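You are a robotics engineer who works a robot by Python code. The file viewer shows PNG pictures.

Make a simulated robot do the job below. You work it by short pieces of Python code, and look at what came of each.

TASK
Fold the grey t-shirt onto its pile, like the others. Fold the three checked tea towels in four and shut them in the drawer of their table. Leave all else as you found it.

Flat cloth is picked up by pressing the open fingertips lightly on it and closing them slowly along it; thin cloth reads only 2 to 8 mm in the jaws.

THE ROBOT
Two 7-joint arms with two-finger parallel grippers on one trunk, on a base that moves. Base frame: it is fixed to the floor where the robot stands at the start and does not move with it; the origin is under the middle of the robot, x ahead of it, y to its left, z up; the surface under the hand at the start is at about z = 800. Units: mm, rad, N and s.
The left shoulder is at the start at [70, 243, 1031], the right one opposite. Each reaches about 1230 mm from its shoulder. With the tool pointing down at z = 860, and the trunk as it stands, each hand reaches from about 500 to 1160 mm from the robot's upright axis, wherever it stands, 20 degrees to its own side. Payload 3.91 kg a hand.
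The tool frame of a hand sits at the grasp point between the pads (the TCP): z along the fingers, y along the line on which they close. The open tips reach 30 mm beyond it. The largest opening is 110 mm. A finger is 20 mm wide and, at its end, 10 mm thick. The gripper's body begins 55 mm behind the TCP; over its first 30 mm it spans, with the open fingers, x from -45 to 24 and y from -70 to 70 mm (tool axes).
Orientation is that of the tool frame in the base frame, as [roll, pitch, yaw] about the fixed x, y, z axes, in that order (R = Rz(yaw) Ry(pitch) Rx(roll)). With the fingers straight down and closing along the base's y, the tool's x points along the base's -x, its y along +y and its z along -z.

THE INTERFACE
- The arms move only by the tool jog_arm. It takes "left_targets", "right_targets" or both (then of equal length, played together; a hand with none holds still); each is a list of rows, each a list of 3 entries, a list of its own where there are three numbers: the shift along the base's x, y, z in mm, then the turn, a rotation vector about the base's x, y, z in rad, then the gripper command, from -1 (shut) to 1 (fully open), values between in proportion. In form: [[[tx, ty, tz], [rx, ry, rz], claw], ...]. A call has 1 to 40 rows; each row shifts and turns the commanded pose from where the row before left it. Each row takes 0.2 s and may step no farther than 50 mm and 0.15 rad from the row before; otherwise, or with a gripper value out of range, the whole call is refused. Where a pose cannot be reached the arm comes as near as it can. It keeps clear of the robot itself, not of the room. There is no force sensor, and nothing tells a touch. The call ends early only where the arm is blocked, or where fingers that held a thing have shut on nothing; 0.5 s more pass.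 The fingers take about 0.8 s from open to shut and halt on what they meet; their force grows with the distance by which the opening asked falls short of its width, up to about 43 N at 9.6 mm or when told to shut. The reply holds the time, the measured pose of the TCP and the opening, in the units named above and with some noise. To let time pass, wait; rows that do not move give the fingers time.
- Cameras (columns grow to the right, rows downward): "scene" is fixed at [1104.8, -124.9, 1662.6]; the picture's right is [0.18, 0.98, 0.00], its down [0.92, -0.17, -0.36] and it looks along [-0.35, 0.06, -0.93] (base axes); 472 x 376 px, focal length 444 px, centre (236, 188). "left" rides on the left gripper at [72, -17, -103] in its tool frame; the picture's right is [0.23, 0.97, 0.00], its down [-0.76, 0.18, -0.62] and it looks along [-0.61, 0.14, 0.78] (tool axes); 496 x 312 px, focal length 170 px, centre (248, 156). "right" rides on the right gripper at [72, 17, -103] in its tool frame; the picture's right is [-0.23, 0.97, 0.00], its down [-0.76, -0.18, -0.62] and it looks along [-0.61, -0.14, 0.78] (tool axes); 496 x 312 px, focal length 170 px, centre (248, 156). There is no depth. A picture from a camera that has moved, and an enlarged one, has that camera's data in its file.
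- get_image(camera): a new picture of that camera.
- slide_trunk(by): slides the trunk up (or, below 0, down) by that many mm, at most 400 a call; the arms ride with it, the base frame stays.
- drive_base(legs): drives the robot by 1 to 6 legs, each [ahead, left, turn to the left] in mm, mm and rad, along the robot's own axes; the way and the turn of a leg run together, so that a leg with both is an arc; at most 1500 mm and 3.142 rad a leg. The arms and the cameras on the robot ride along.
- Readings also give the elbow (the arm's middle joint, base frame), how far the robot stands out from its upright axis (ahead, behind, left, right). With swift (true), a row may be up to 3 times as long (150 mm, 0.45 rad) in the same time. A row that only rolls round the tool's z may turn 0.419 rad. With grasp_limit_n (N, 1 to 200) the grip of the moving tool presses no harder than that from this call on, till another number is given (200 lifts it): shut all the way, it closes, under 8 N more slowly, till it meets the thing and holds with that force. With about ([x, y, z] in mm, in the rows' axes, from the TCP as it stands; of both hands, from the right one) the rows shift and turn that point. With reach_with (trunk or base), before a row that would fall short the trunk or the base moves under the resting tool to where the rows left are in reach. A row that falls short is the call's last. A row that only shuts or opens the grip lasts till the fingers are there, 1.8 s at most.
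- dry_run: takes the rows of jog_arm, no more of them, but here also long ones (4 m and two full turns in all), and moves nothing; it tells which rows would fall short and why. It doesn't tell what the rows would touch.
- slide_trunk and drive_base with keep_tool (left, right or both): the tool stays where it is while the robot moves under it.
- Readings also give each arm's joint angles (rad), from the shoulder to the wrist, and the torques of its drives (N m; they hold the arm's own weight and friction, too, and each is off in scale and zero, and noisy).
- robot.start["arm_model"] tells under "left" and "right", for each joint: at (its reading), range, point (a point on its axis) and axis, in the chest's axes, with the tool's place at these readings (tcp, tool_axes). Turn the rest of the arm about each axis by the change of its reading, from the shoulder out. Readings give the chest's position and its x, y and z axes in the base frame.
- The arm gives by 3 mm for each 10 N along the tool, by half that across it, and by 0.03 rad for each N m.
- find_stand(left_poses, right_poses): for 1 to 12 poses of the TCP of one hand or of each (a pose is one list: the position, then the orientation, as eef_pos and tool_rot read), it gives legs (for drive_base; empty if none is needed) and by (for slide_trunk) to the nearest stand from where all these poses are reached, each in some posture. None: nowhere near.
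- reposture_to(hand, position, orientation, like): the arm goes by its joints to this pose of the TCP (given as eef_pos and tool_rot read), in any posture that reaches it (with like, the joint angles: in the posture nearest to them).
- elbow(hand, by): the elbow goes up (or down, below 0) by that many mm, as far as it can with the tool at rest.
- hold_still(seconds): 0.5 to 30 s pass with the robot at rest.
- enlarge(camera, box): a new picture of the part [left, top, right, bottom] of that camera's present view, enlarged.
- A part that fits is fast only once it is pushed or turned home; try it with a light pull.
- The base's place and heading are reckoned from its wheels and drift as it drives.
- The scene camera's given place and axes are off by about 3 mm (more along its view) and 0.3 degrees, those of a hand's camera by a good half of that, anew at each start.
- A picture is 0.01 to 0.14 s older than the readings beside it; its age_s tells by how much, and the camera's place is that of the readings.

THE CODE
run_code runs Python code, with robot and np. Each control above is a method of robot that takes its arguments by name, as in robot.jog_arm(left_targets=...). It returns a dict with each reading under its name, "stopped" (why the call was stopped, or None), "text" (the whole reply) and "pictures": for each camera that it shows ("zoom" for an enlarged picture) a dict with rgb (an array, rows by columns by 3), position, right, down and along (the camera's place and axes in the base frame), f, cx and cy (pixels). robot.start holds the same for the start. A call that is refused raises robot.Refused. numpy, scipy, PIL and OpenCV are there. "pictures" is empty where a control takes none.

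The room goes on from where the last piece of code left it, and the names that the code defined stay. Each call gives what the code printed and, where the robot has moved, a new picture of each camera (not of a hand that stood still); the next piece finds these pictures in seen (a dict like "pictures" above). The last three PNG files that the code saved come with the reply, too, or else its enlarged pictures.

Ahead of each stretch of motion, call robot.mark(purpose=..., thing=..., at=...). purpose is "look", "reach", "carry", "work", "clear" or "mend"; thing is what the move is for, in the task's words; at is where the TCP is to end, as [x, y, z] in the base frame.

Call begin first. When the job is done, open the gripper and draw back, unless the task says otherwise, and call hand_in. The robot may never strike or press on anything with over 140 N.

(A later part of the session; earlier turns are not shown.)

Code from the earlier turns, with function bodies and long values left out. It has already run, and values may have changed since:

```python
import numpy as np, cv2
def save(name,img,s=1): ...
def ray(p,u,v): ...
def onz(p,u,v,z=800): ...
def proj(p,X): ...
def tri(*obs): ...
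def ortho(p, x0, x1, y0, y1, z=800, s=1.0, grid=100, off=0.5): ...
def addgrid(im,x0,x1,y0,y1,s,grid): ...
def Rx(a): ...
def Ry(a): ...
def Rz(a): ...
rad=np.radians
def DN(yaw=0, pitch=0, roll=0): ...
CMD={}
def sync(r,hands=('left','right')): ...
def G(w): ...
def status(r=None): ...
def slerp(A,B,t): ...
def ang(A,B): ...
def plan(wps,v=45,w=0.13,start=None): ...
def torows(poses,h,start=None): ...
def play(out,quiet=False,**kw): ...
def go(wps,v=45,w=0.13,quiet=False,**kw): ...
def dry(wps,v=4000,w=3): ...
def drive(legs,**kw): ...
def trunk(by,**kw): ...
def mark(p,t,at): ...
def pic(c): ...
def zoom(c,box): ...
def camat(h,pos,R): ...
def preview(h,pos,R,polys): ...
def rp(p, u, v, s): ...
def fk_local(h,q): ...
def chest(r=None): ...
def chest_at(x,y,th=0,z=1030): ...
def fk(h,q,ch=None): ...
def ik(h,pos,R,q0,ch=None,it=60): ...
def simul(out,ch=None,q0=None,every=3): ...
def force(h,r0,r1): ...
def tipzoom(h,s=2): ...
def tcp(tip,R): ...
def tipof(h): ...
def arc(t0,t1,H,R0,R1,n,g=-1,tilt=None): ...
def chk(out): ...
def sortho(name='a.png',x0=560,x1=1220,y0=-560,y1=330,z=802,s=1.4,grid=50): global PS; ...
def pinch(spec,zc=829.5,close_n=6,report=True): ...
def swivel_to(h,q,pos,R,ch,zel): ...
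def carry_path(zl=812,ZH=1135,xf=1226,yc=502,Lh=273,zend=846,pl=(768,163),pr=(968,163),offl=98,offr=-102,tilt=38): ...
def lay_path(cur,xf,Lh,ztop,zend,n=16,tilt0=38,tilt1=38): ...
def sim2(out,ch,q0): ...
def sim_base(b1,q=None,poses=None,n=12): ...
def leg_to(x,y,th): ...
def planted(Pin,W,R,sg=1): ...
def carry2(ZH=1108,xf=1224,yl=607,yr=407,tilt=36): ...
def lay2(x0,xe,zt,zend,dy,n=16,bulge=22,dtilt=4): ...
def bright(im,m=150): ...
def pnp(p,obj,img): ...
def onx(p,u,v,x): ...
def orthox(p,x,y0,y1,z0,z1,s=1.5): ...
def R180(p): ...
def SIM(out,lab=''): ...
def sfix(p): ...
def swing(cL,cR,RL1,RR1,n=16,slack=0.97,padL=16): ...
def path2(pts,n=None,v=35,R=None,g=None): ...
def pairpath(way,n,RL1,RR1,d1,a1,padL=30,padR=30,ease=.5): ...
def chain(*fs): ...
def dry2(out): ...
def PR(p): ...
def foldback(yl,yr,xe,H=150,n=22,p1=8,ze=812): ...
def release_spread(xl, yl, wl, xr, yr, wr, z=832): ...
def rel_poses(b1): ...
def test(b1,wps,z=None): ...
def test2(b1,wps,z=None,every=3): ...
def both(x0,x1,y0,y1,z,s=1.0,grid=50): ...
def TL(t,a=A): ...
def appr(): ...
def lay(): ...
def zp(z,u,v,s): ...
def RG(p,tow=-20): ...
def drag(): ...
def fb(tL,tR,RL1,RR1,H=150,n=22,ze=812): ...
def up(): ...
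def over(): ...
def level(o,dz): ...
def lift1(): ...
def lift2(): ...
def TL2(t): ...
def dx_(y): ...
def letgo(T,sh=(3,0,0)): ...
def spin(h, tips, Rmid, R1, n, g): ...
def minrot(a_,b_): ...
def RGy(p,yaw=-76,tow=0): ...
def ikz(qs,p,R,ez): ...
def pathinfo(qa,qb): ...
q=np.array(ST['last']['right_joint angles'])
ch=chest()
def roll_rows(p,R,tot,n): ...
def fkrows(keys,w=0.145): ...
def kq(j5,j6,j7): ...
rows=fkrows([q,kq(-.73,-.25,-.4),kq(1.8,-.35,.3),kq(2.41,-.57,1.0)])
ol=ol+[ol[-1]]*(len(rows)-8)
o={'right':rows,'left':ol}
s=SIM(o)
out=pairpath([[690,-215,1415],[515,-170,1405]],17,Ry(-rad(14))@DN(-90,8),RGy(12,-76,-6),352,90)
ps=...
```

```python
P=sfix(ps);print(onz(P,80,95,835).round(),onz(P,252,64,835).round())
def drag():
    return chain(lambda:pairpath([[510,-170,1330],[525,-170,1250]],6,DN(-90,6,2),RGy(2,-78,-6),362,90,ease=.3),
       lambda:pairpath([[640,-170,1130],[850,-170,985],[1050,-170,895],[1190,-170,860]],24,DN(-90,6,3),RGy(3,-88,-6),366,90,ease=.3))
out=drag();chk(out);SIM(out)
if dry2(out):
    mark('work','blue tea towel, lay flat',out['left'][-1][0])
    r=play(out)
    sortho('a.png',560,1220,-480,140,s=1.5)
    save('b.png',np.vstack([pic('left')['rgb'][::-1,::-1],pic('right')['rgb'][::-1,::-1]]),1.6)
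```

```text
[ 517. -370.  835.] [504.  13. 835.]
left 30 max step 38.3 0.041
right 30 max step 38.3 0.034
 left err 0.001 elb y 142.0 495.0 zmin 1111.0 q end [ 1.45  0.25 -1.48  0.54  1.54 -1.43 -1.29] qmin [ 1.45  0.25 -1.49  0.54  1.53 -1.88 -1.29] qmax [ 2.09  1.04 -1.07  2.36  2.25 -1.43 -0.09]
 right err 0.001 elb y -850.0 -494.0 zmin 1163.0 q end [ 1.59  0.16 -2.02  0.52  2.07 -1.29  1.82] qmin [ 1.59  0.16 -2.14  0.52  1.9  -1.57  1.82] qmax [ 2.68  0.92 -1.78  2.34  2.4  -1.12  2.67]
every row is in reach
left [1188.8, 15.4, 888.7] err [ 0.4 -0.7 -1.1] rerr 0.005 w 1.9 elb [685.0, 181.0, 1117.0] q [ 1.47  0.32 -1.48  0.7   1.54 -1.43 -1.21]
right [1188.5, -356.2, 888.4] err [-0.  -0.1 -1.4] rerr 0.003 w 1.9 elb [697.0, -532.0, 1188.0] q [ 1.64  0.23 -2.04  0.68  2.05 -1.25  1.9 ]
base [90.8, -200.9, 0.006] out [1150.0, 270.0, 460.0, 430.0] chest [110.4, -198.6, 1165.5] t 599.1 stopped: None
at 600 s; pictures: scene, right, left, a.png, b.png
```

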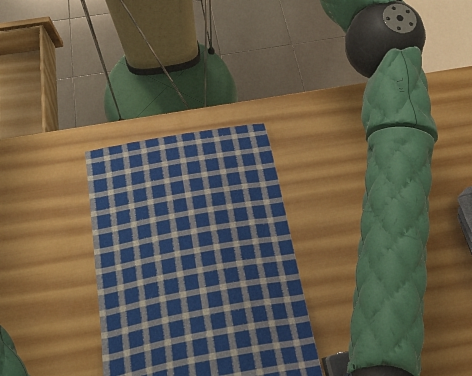

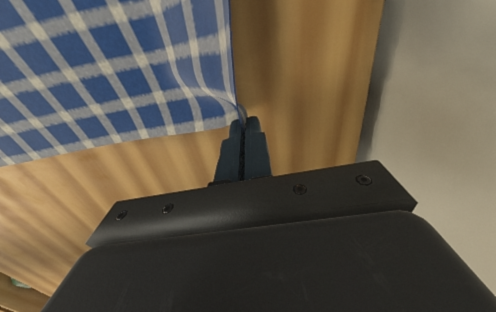

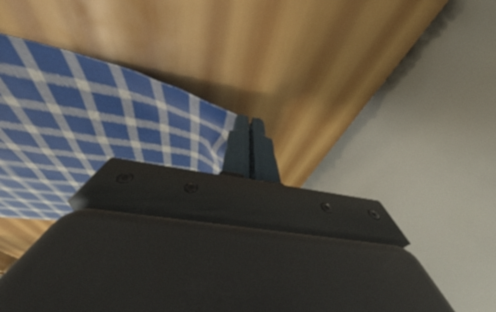

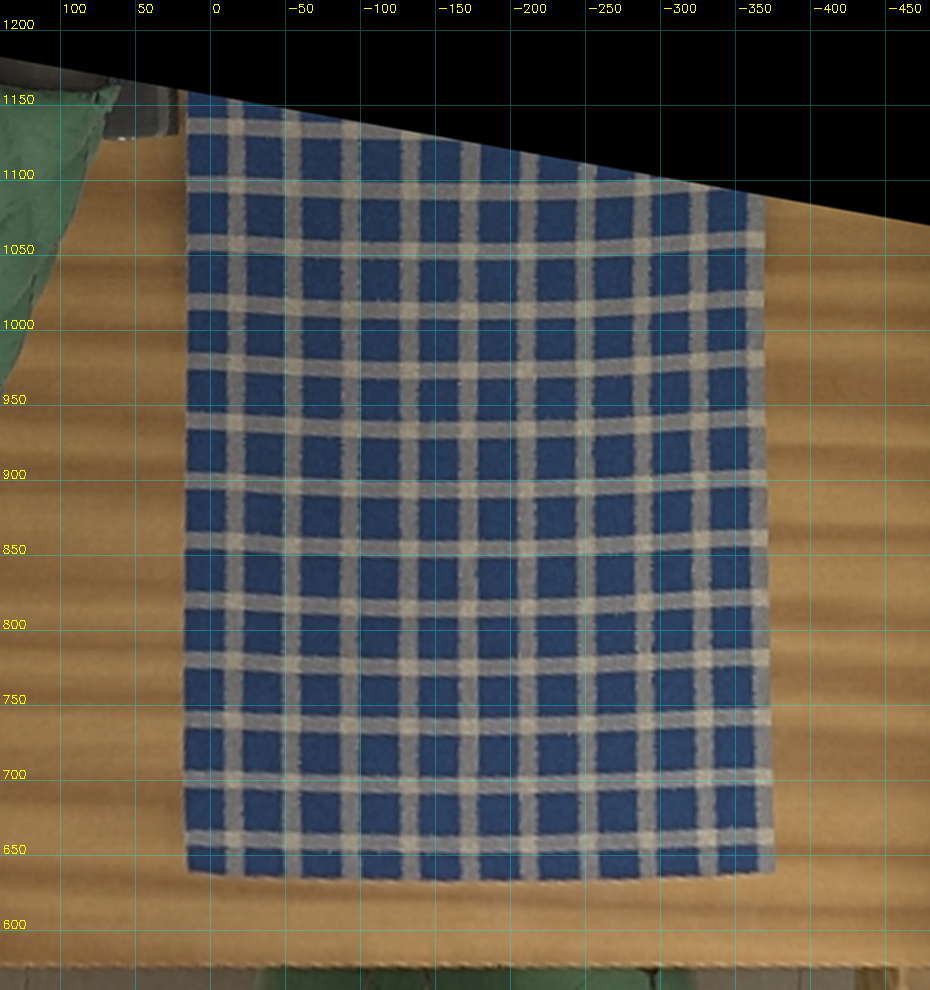

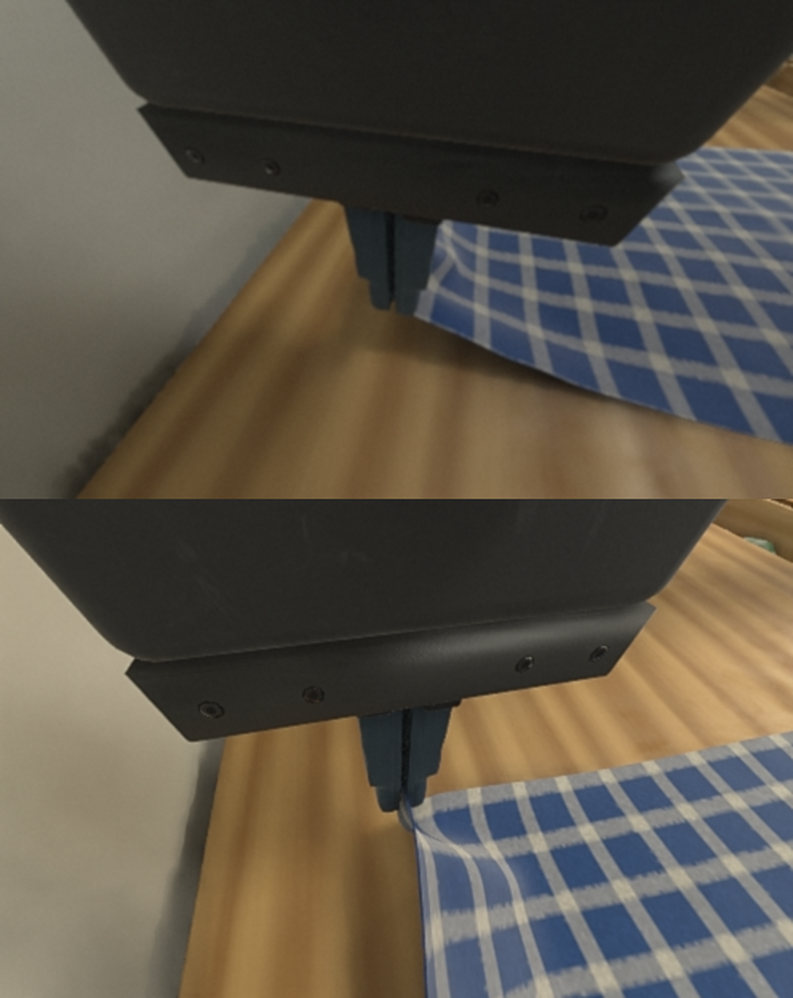

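```python
RL1=Ry(-rad(16))@DN(-90,6);RR1=RGy(16,-80,-6)
out=fb([660,15],[660,-353],RL1,RR1,H=165,n=23,ze=812);chk(out);SIM(out)
if dry2(out):
    mark('work','blue tea towel, first fold',out['left'][-1][0])
    r=play(out)
    sortho('a.png',580,1080,-440,120,s=1.8)
    pl=pic('left');pr=pic('right')
    save('b.png',np.vstack([pl['rgb'][::-1,::-1],pr['rgb'][::-1,::-1]]),1.8)
```

```text
left 23 max step 44.9 0.012
right 23 max step 44.9 0.014
 left err 0.001 elb y 173.0 509.0 zmin 1087.0 q end [ 1.3   1.09 -1.62  2.39  1.02 -1.29 -0.22] qmin [ 1.3   0.31 -1.62  0.66  1.02 -1.5  -1.22] qmax [ 1.57  1.1  -1.46  2.39  1.54 -1.29 -0.22]
 right err 0.000 elb y -843.0 -521.0 zmin 1183.0 q end [ 1.68  0.9  -2.05  2.37  1.05 -1.14  2.98] qmin [ 1.64  0.21 -2.32  0.64  1.05 -1.27  1.88] qmax [ 2.14  0.9  -2.03  2.38  2.05 -0.94  2.98]
every row is in reach
left [652.4, 17.9, 840.4] err [ 0.6 -0.2 -0.3] rerr 0.003 w 1.9 elb [433.0, 507.0, 1093.0] q [ 1.31  1.09 -1.63  2.39  1.01 -1.29 -0.22]
right [650.8, -356.8, 841.6] err [-1.5 -0.7  0.8] rerr 0.003 w 1.9 elb [518.0, -851.0, 1171.0] q [ 1.62  0.92 -1.97  2.38  1.04 -1.18  2.96]
base [90.8, -200.9, 0.006] out [600.0, 270.0, 780.0, 740.0] chest [102.2, -198.6, 1168.2] t 605.5 stopped: None
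at 606 s; pictures: scene, right, left, a.png, b.png
```

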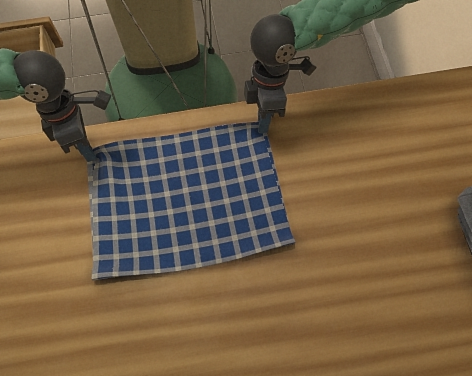

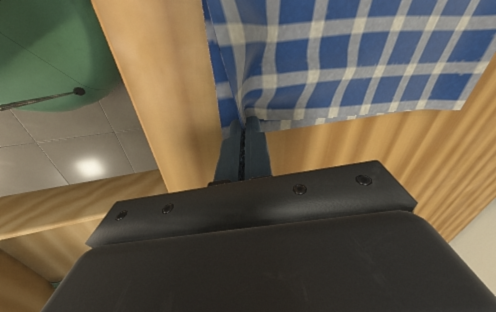

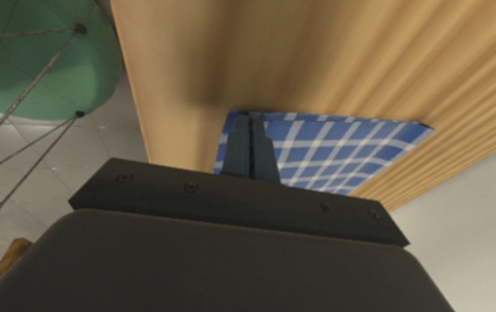

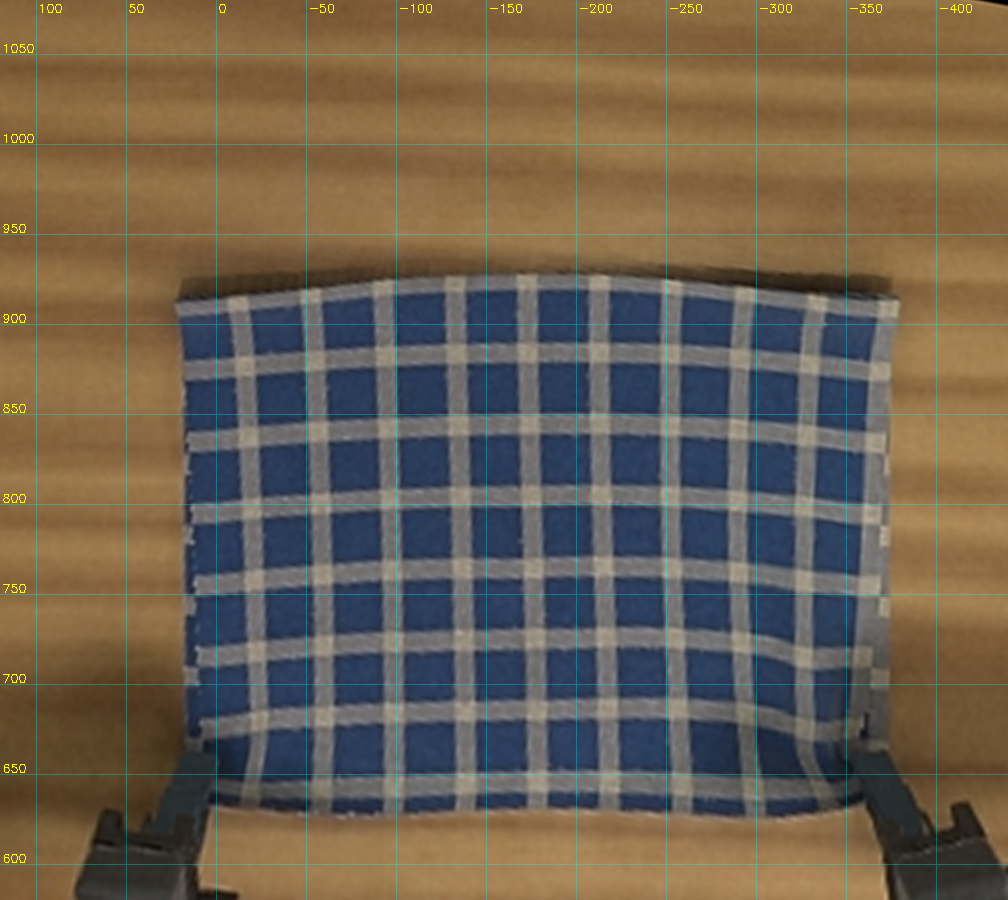

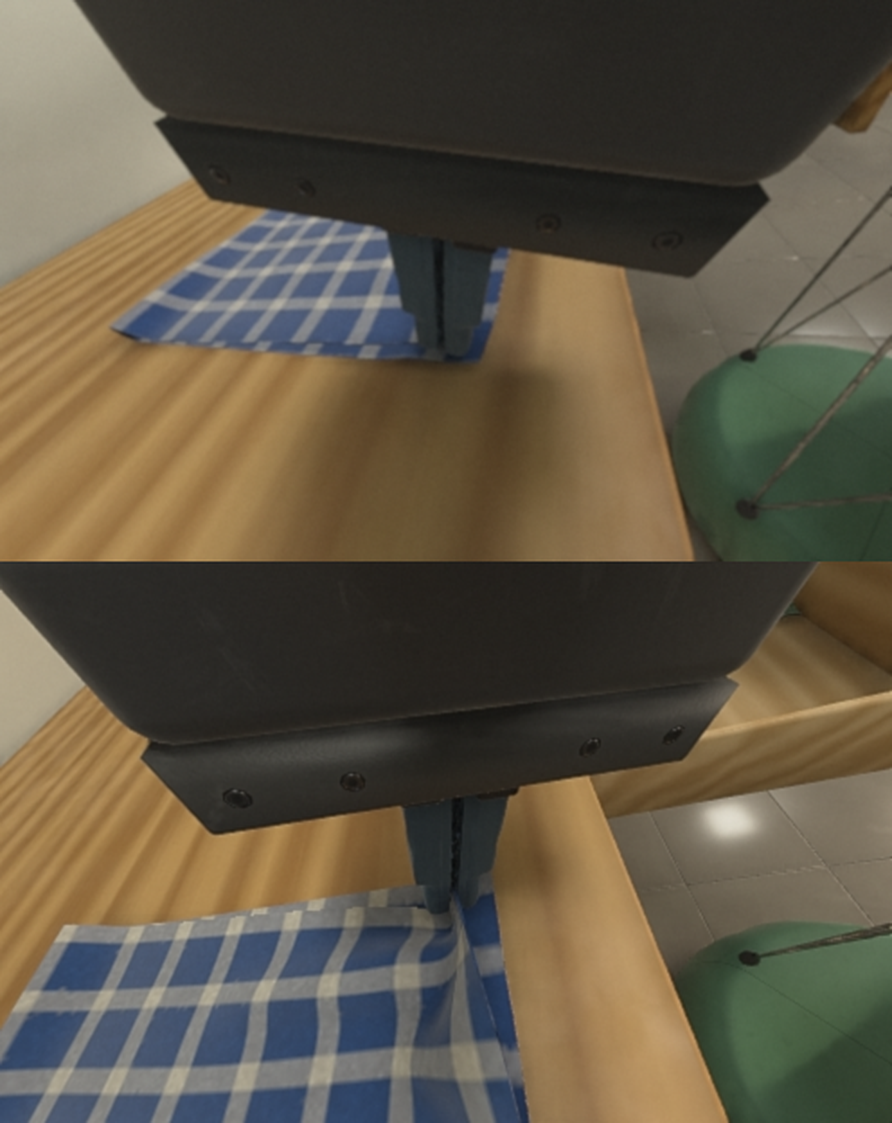

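```python
status()
axl=CMD['left'][1][:,2];axr=CMD['right'][1][:,2]
pL=CMD['left'][0]+[2,2,-2];pR=CMD['right'][0]+[2,-3,-2]
wps=[dict(left=(pL,),right=(pR,),n=1),dict(left=(None,None,14),right=(None,None,14),n=3),dict(left=(),right=(),n=1),
     dict(left=(pL-axl*32,None,18),right=(pR-axr*32,None,18),n=3),
     dict(left=(pL-axl*32+[10,0,30],),right=(pR-axr*32+[10,0,30],Rz(rad(5))@CMD['right'][1]),n=2)]
out=plan(wps);chk(out);SIM(out);print(dry2(out))
```

```text
left [652.4, 17.9, 840.4] err [ 0.6 -0.2 -0.3] rerr 0.003 w 1.9 elb [433.0, 507.0, 1093.0] q [ 1.31  1.09 -1.63  2.39  1.01 -1.29 -0.22]
right [650.8, -356.8, 841.6] err [-1.5 -0.7  0.8] rerr 0.003 w 1.9 elb [518.0, -851.0, 1171.0] q [ 1.62  0.92 -1.97  2.38  1.04 -1.18  2.96]
base [90.8, -200.9, 0.006] out [600.0, 270.0, 780.0, 740.0] chest [102.2, -198.6, 1168.2] t 605.5 stopped: None
left 10 max step 15.8 0.000
right 10 max step 15.8 0.044
 left err 0.001 elb y 507.0 513.0 zmin 1091.0 q end [ 1.38  1.11 -1.58  2.4   1.14 -1.34 -0.26] qmin [ 1.3   1.09 -1.64  2.37  1.02 -1.34 -0.26] qmax [ 1.38  1.11 -1.58  2.4   1.14 -1.28 -0.24]
 right err 0.001 elb y -860.0 -849.0 zmin 1170.0 q end [ 1.71  0.95 -1.94  2.38  1.19 -1.18  2.8 ] qmin [ 1.61  0.92 -1.98  2.35  1.05 -1.19  2.8 ] qmax [ 1.71  0.95 -1.94  2.39  1.19 -1.17  2.94]
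every row is in reach
True
at 606 s; pictures: scene
```

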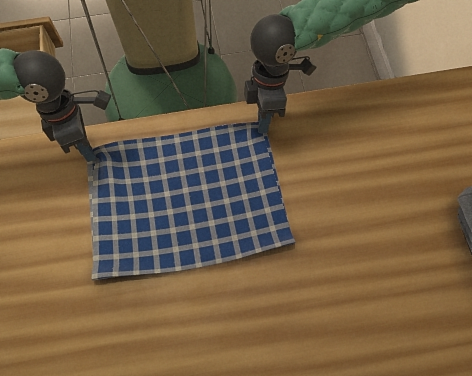

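```python
mark('clear','blue tea towel',out['left'][-1][0])
play(out,quiet=True)
RL=DN(0);RR=DN(0)
mark('reach','blue tea towel, ends of the mid-line',[900,-169,829])
o=path2(dict(left=[[790,-60,880],[900,-168,850]],right=[[670,-260,885],[672,-169,875]]),n=14,R=dict(left=RL,right=RR),g=dict(left=62,right=80));chk(o);SIM(o)
if dry2(o):
    play(o)
    pl=pic('left');pr=pic('right')
    save('a.png',np.vstack([ortho(pl,790,990,-440,100,z=804,s=2,grid=50),ortho(pr,580,780,-440,100,z=803,s=2,grid=50)]))
    sortho('b.png',580,1080,-440,120,s=1.8)
```

```text
left 14 max step 25.8 0.134
right 14 max step 16.3 0.110
 left err 0.000 elb y 264.0 502.0 zmin 1062.0 q end [ 1.34  0.48 -1.44  1.61  1.37 -1.6   1.11] qmin [ 1.34  0.48 -1.56  1.61  1.15 -1.6  -0.17] qmax [ 1.39  1.07 -1.44  2.36  1.37 -1.37  1.11]
 right err 0.001 elb y -851.0 -646.0 zmin 1208.0 q end [ 1.75  0.45 -1.91  2.1   1.58 -1.26  1.62] qmin [ 1.72  0.45 -1.94  2.1   1.22 -1.26  1.62] qmax [ 1.76  0.92 -1.91  2.37  1.58 -1.18  2.74]
every row is in reach
left [900.6, -168.6, 879.1] err [ 0.6 -0.6 -0.9] rerr 0.003 w 62.2 elb [646.0, 268.0, 1064.0] q [ 1.35  0.49 -1.44  1.65  1.37 -1.61  1.13]
right [672.0, -170.2, 905.6] err [ 0.  -1.2  0.6] rerr 0.005 w 80.2 elb [657.0, -649.0, 1249.0] q [ 1.76  0.46 -1.9   2.13  1.58 -1.27  1.64]
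base [90.8, -200.9, 0.006] out [860.0, 270.0, 550.0, 540.0] chest [105.8, -198.9, 1166.2] t 612.1 stopped: None
at 612 s; pictures: scene, right, left, a.png, b.png
```

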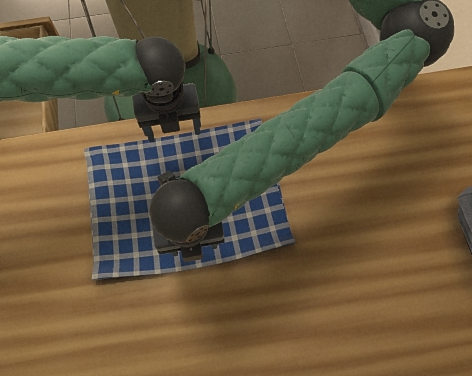

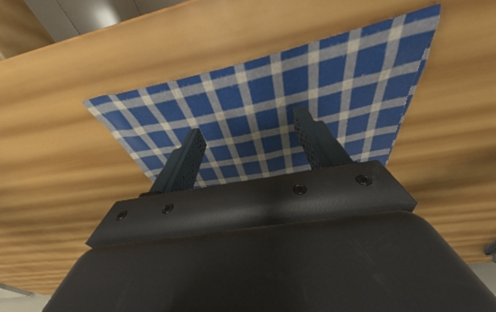

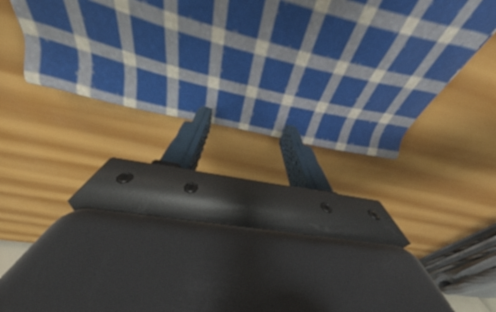

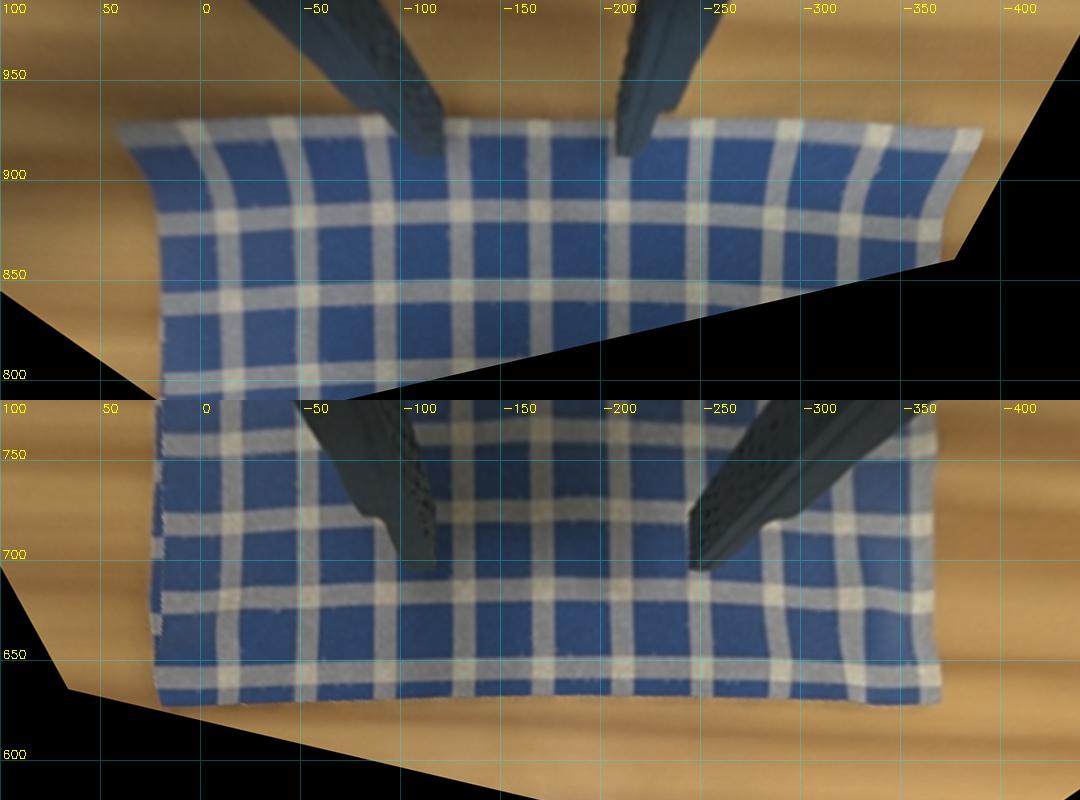

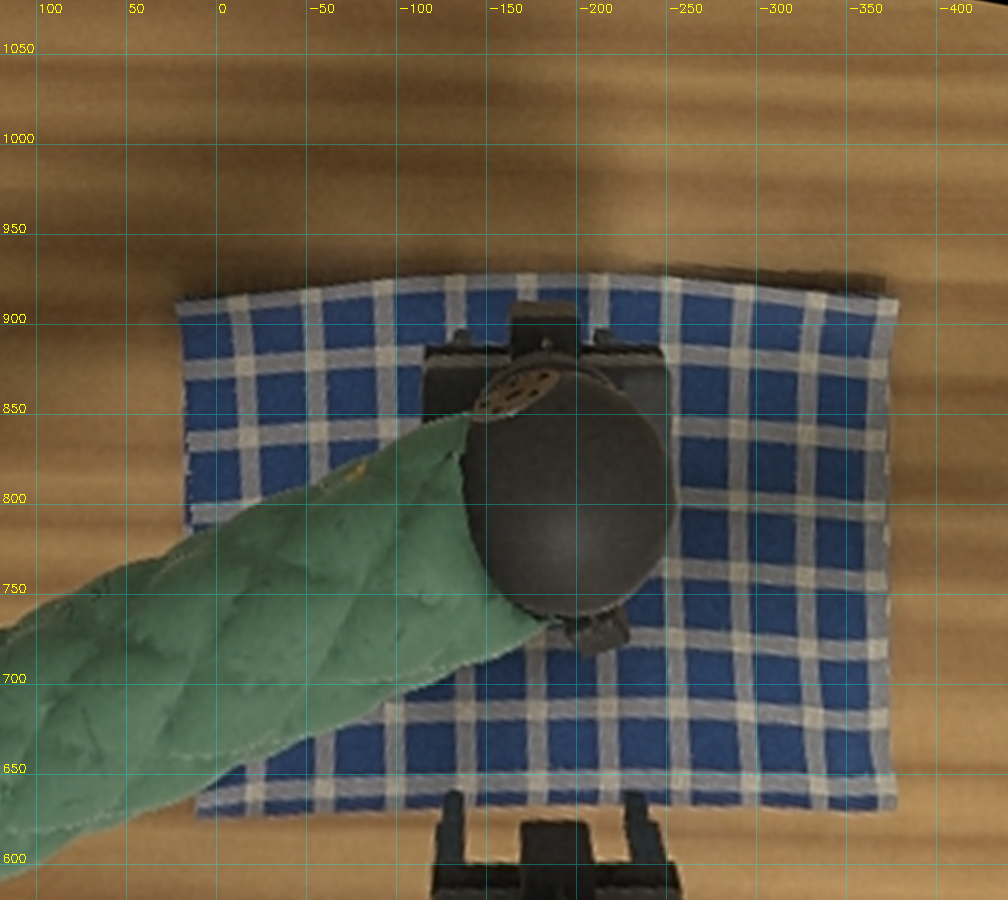

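```python
c=np.array([903,-171.])
r=pinch({'left':(c,RL,np.zeros(2))},zc=828.3,close_n=12)
mark('work','blue tea towel, second fold',[*c,905])
r=go([dict(left=([*c,834],),n=1),dict(left=([*c,905],),n=4)])
pr=pic('right');save('a.png',ortho(pr,590,790,-440,100,z=803,s=2,grid=50))
sortho('b.png',580,1080,-440,120,s=1.8)
```

```text
left touch z 831.5 F [ 1.7 -0.5  8.6]
left [904.4, -171.5, 831.5] err [ 1.4 -0.5  3.2] rerr 0.006 w 3.5 elb [643.0, 262.0, 1042.0] q [ 1.31  0.48 -1.46  1.61  1.33 -1.56  1.12]
right [671.9, -170.0, 905.4] err [-0.1 -1.   0.4] rerr 0.005 w 80.2 elb [658.0, -649.0, 1249.0] q [ 1.76  0.46 -1.9   2.13  1.58 -1.27  1.64]
base [90.8, -200.9, 0.006] out [870.0, 270.0, 540.0, 540.0] chest [104.5, -198.9, 1167.7] t 617.6 stopped: None
left [904.0, -171.4, 904.6] err [ 1.  -0.4 -0.4] rerr 0.003 w 3.5 elb [649.0, 266.0, 1078.0] q [ 1.38  0.49 -1.43  1.65  1.39 -1.63  1.13]
right [672.0, -170.0, 905.4] err [ 0.  -1.   0.4] rerr 0.005 w 80.2 elb [658.0, -649.0, 1249.0] q [ 1.76  0.46 -1.9   2.13  1.58 -1.27  1.64]
base [90.8, -200.9, 0.006] out [870.0, 270.0, 550.0, 540.0] chest [105.7, -198.9, 1166.9] t 619.0 stopped: None
at 619 s; pictures: scene, left, a.png, b.png
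```

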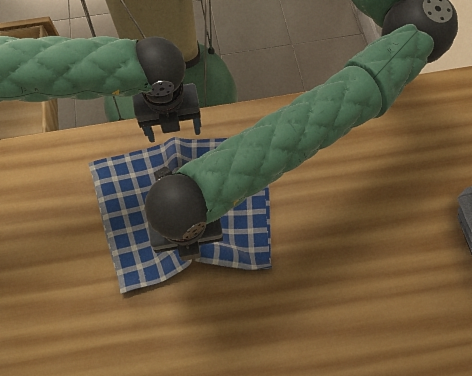

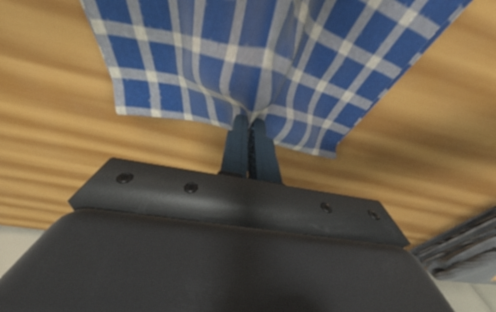

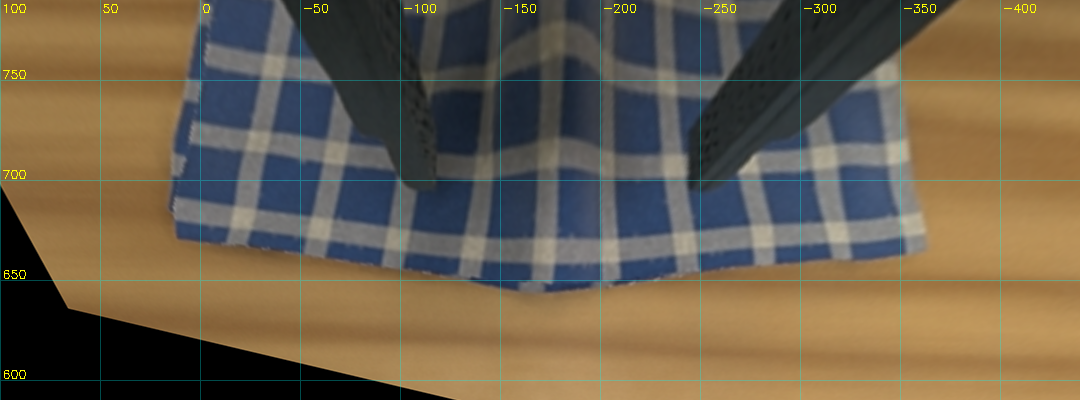

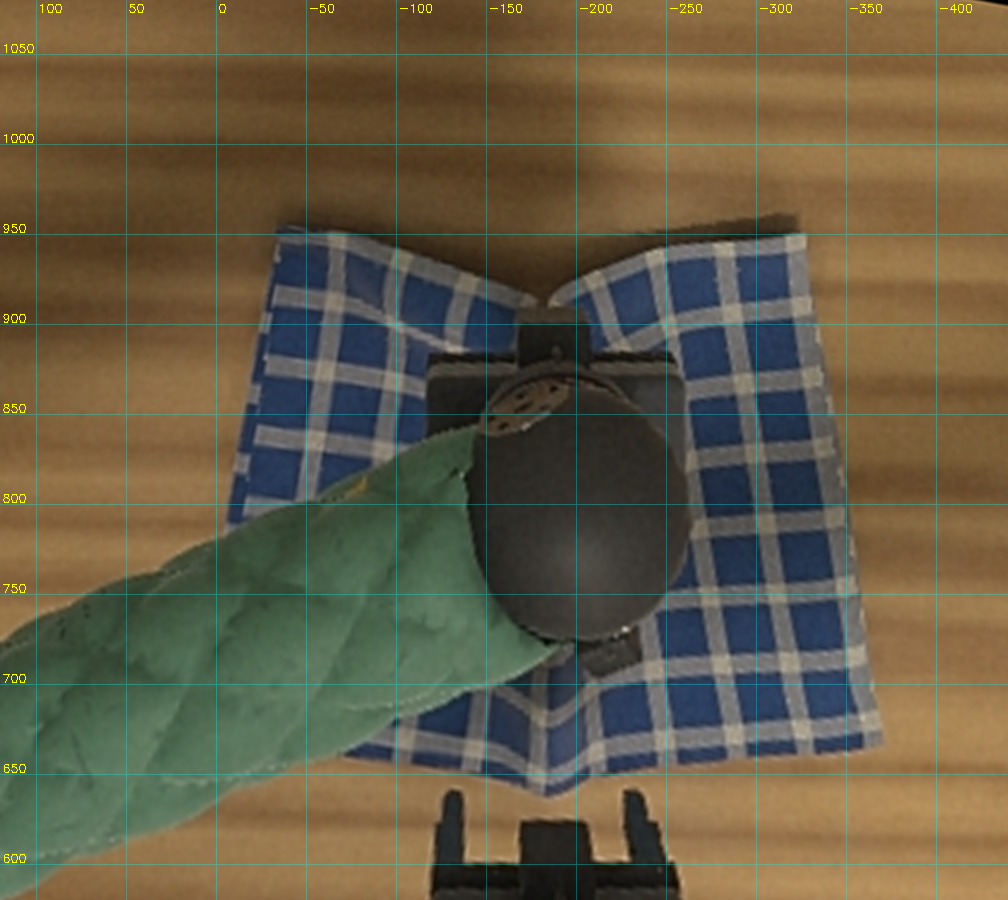

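```python
c2=np.array([683,-173.5])
mark('reach','blue tea towel, near end of the mid-line',[*c2,828.5])
go([dict(right=([*c2,850],None,76),v=20)],quiet=True)
pa=pic('right')
r=pinch({'right':(c2,RR,np.zeros(2))},zc=828.5,close_n=13)
pb=pic('right')
save('a.png',np.vstack([pa['rgb'][:200],pb['rgb'][:200]]),2)
sortho('b.png',580,1080,-440,120,s=1.8)
```

```text
right touch z 832.0 F [-0.9 -1.1  8.7]
left [903.8, -171.4, 903.9] err [ 0.8 -0.4 -1.1] rerr 0.003 w 3.4 elb [649.0, 266.0, 1077.0] q [ 1.38  0.49 -1.43  1.64  1.39 -1.63  1.13]
right [684.0, -174.5, 832.3] err [ 1.  -1.   3.8] rerr 0.007 w 3.5 elb [665.0, -645.0, 1203.0] q [ 1.67  0.45 -1.96  2.08  1.47 -1.22  1.63]
base [90.8, -200.9, 0.006] out [870.0, 270.0, 550.0, 530.0] chest [105.4, -198.8, 1166.3] t 637.1 stopped: None
at 637 s; pictures: scene, right, a.png, b.png
```

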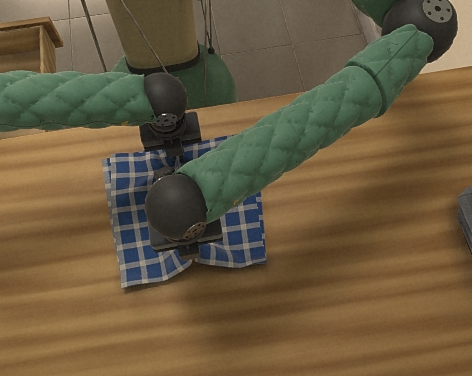

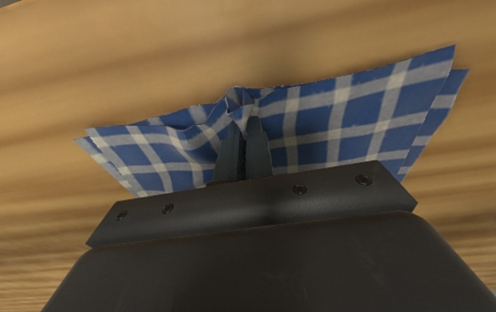

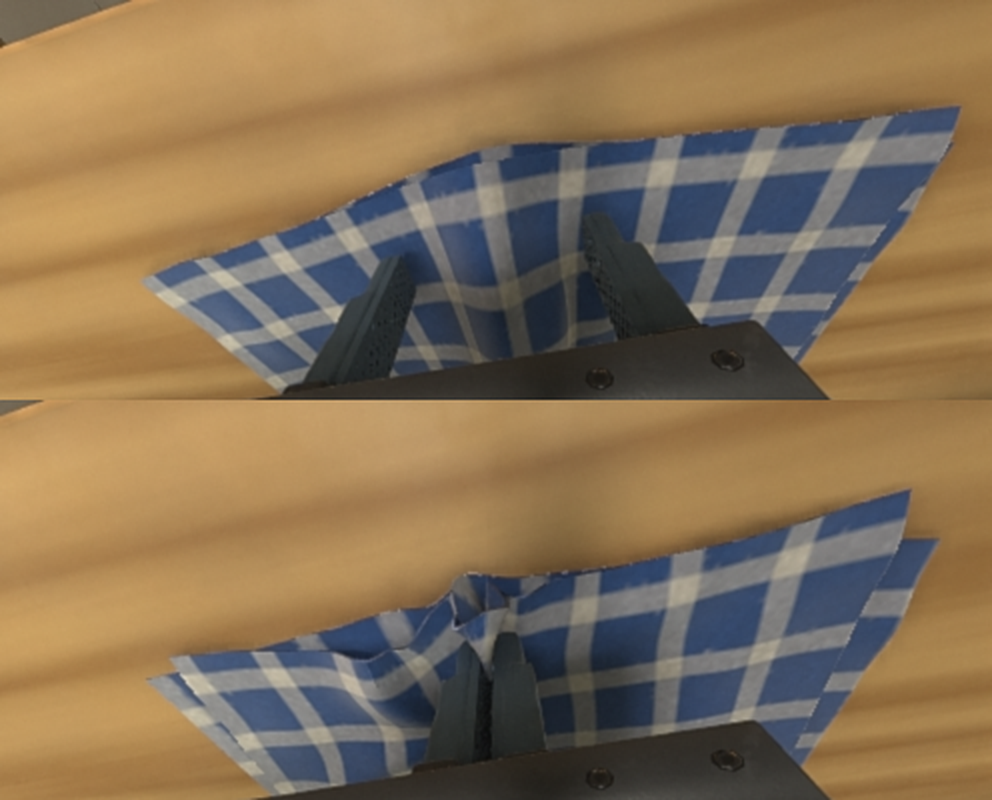

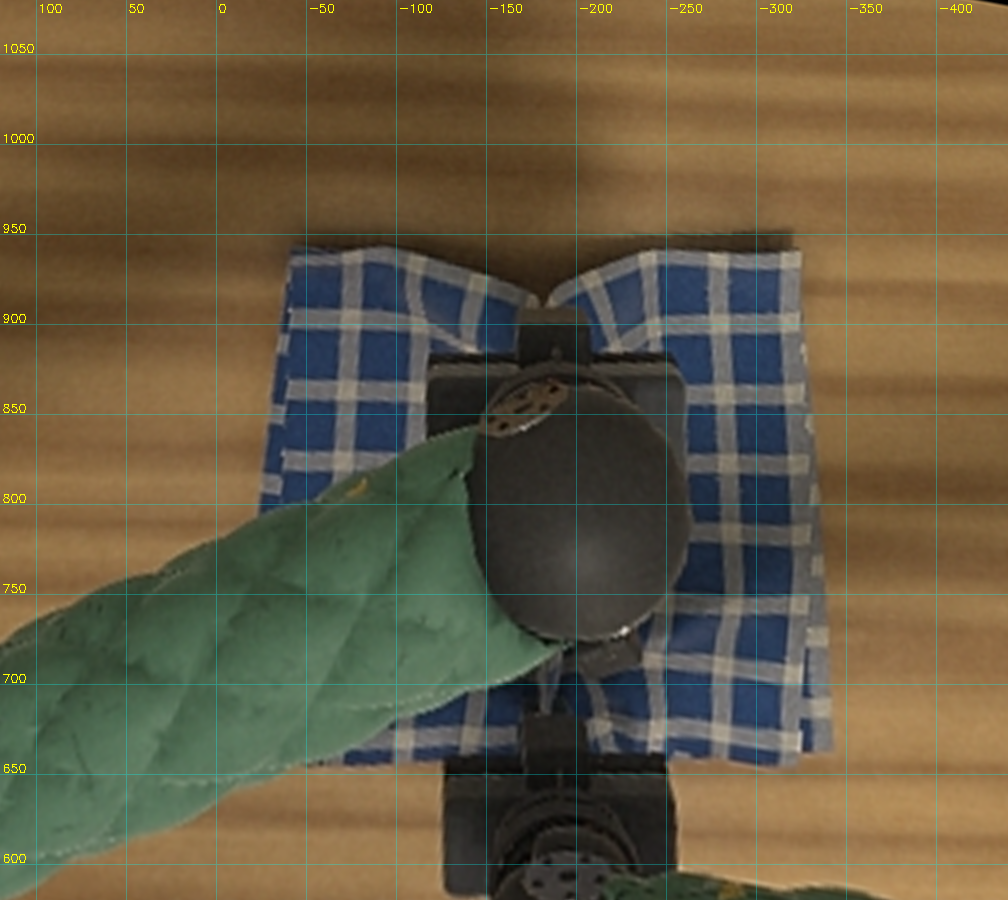

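```python
def lift1(): return path2(dict(left=[[905,-171,915],[906,-171,1000]],right=[[679,-173,885],[674,-173,996]]),n=7)
def lift2():
    o=pairpath([[750,-100,1030],[665,44,1035]],14,DN(82),DN(82),233,82)
    for a_,b_ in zip(o['left'],o['right']):
        d=a_[0][2]-b_[0][2];a_[0][2]+=(4-d)/2;b_[0][2]-=(4-d)/2
    return o
out=chain(lift1,lift2);chk(out);SIM(out)
if dry2(out):
    mark('work','blue tea towel, second fold',out['right'][-1][0])
    r=play(out)
    save('a.png',zoom('scene',[170,0,400,170])['rgb'],2)
    save('b.png',np.vstack([pic('left')['rgb'],pic('right')['rgb']]),1.7)
```

```text
left 21 max step 37.8 0.131
right 21 max step 33.0 0.131
 left err 0.001 elb y 258.0 543.0 zmin 1077.0 q end [ 1.45  1.23 -1.24  2.21  1.67 -1.77  2.41] qmin [ 1.38  0.47 -1.42  1.62  1.4  -1.8   1.12] qmax [ 1.5   1.23 -1.24  2.21  1.67 -1.64  2.41]
 right err 0.001 elb y -664.0 -570.0 zmin 1210.0 q end [ 1.82  0.31 -1.64  2.03  1.78 -1.47  0.27] qmin [ 1.69  0.31 -1.95  2.03  1.5  -1.47  0.27] qmax [ 1.89  0.49 -1.64  2.14  1.8  -1.23  1.62]
every row is in reach
left [682.7, 158.3, 1067.4] err [ 1.5 -1.1  0.4] rerr 0.008 w 3.4 elb [375.0, 542.0, 1158.0] q [ 1.45  1.23 -1.23  2.22  1.67 -1.78  2.42]
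right [649.5, -70.7, 1064.3] err [0.7 0.7 1.3] rerr 0.010 w 3.5 elb [674.0, -572.0, 1298.0] q [ 1.82  0.31 -1.63  2.04  1.79 -1.48  0.29]
base [90.8, -200.9, 0.006] out [670.0, 270.0, 830.0, 440.0] chest [103.6, -195.1, 1170.7] t 641.9 stopped: None
at 644 s; pictures: scene, right, left, a.png, b.png
```

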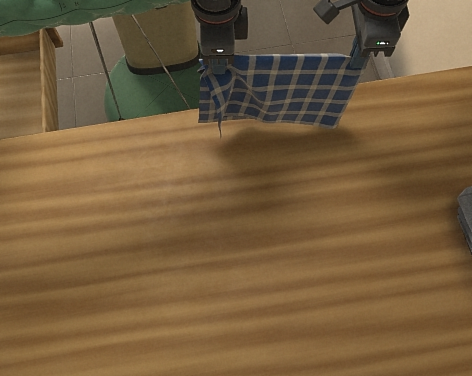

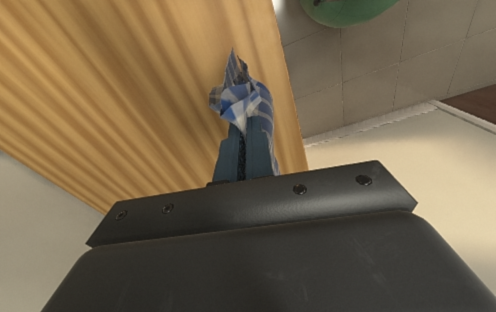

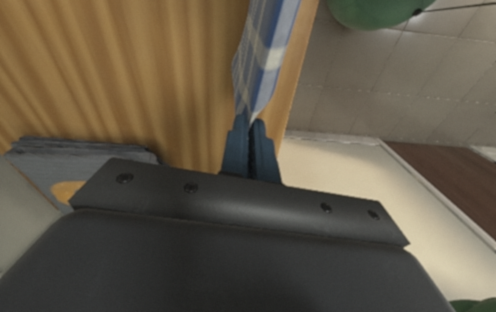

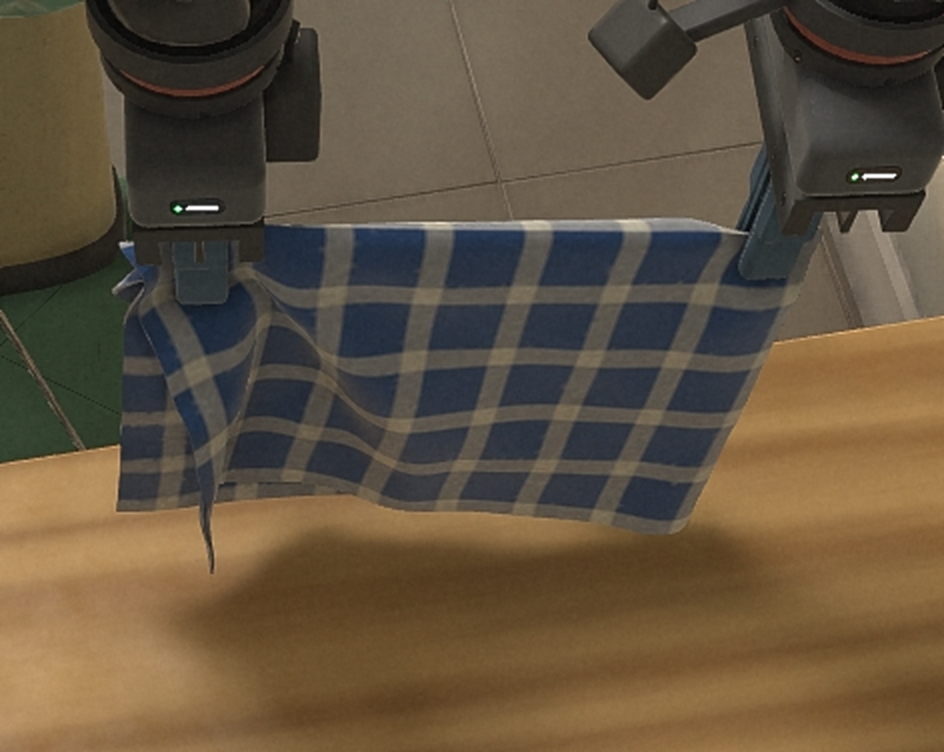

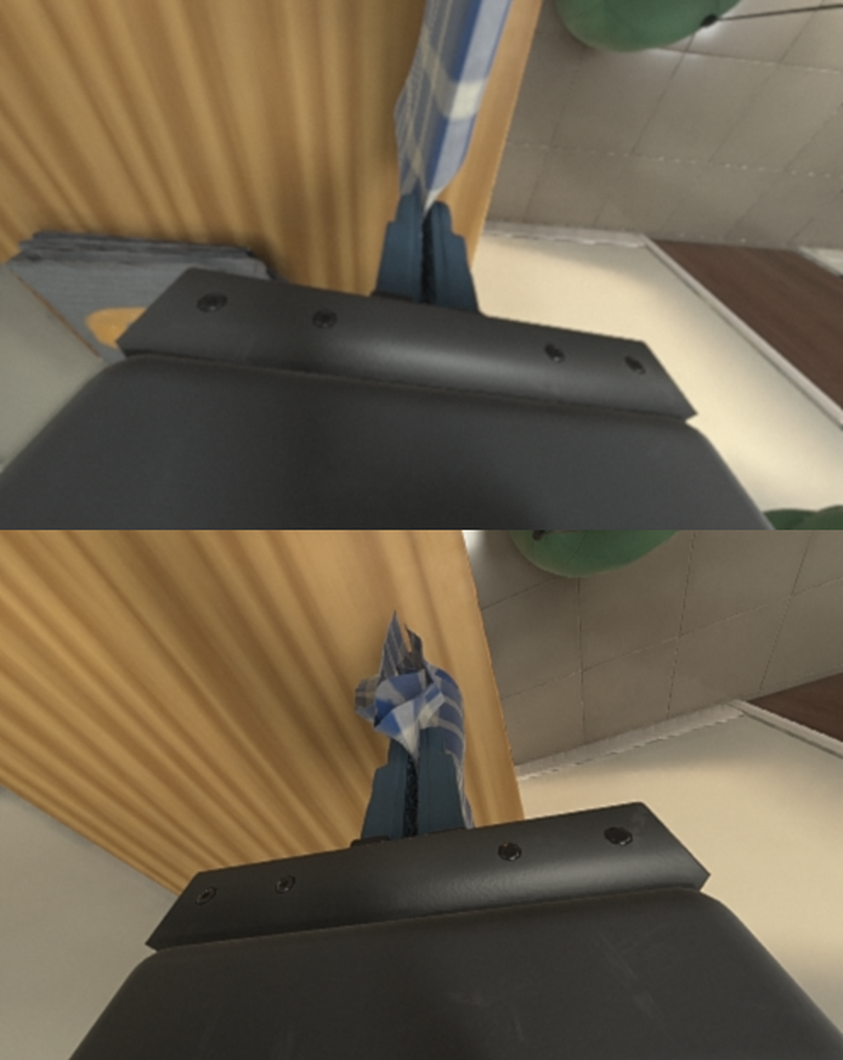

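```python
save('a.png',zoom('right',[185,35,300,150])['rgb'],2.2)
save('b.png',zoom('left',[200,0,330,130])['rgb'],2)
b1=(85,70,-1.46);print({h:rel_poses(b1)[h][0].round() for h in ('left','right')})
def TB(t,a=-1.6): return dict(left=Ry(-rad(3))@Rz(rad(a))@Rx(rad(t))@DN(0),right=Rz(rad(a))@Rx(rad(t))@DN(0))
wps=[dict(left=(tcp([502,-800,900],TB(0)['left']),TB(0)['left']),right=(tcp([269,-800,896],TB(0)['right']),TB(0)['right'])),
     dict(left=(tcp([508,-528,714],TB(-14)['left']),TB(-14)['left']),right=(tcp([275,-530,713],TB(-14)['right']),TB(-14)['right']))]
test2(b1,wps,every=4)
```

```text
{'left': array([ 505., -479., 1067.]), 'right': array([ 272., -471., 1063.])}
left 3 [ 503. -640.  998.] e0.000 elb [ 799. -245. 1123.] [ 1.39  0.99 -1.31  1.84  1.49 -1.72  2.26]
left 7 [ 500. -800.  930.] e0.000 elb [ 712. -352. 1099.] [ 1.38  0.73 -1.37  1.39  1.37 -1.65  2.07]
left 11 [ 504. -660.  837.] e0.000 elb [ 793. -237. 1064.] [ 1.22  0.97 -1.39  1.81  1.24 -1.45  2.27]
left 15 [ 507. -521.  743.] e0.000 elb [ 838. -129. 1051.] [ 1.04  1.17 -1.47  2.1   0.97 -1.23  2.45]
left worst 0.000 elbow min [ 712. -352. 1051.] max [ 840. -129. 1146.]
right 3 [ 271. -636.  995.] e0.000 elb [-221. -557. 1239.] [ 1.71  0.31 -1.72  1.7   1.69 -1.45 -0.05]
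right 7 [ 269. -800.  926.] e0.000 elb [-167. -565. 1187.] [ 1.61  0.21 -1.75  1.27  1.66 -1.42 -0.39]
right 11 [ 272. -661.  834.] e0.000 elb [-201. -563. 1165.] [ 1.58  0.28 -1.86  1.65  1.43 -1.28 -0.02]
right 15 [ 275. -523.  742.] e0.000 elb [-176. -563. 1122.] [ 1.51  0.23 -1.99  1.9   1.11 -1.27  0.38]
right worst 0.000 elbow min [-227. -565. 1122.] max [-167. -549. 1279.]
at 644 s; pictures: a.png, b.png
```

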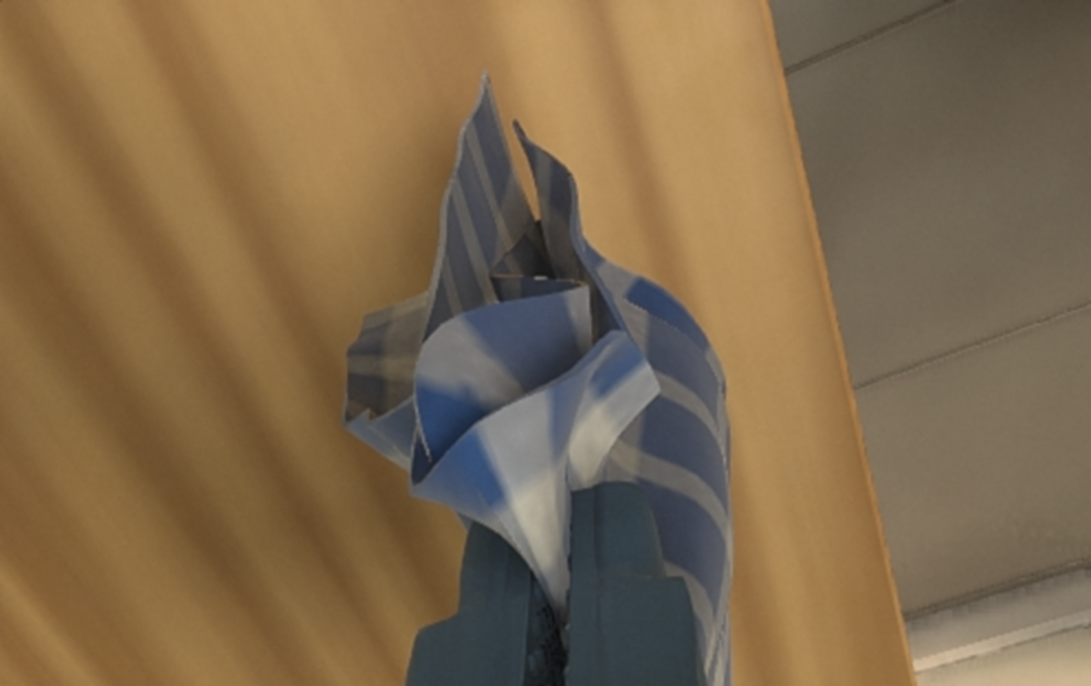

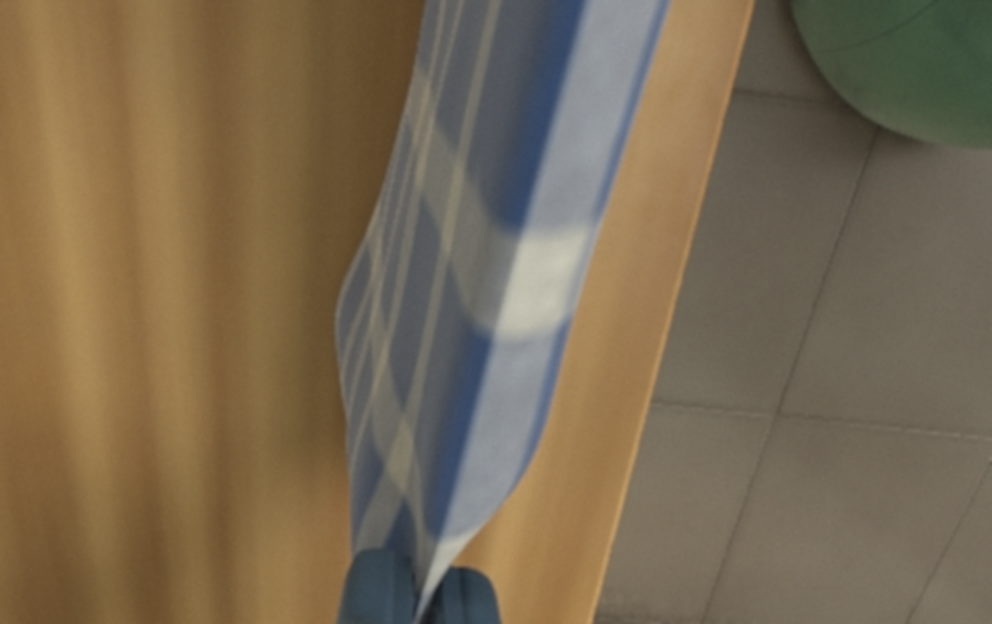

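```python
mark('carry','blue tea towel into the drawer',[272,-470,1063])
r=drive([leg_to(85,70,-1.45)])
pl=pic('left');pr=pic('right')
save('a.png',both(130,700,-1100,-300,761,s=1))
save('b.png',both(200,700,-1100,-300,692,s=1))
save('c.png',np.vstack([pl['rgb'],pr['rgb']]),1.6)
```

```text
left [499.7, -481.9, 1066.9] err [0. 0. 0.] rerr 0.000 w 3.4 elb [853.0, -139.0, 1158.0] q [ 1.44  1.24 -1.22  2.22  1.67 -1.77  2.42]
right [267.6, -469.7, 1064.1] err [0. 0. 0.] rerr 0.000 w 3.5 elb [-230.0, -540.0, 1299.0] q [ 1.82  0.31 -1.63  2.04  1.78 -1.48  0.28]
base [89.5, 66.3, -1.476] out [670.0, 270.0, 840.0, 440.0] chest [94.0, 62.4, 1170.7] t 647.9 stopped: None
at 649 s; pictures: scene, right, left, a.png, b.png, c.png
```

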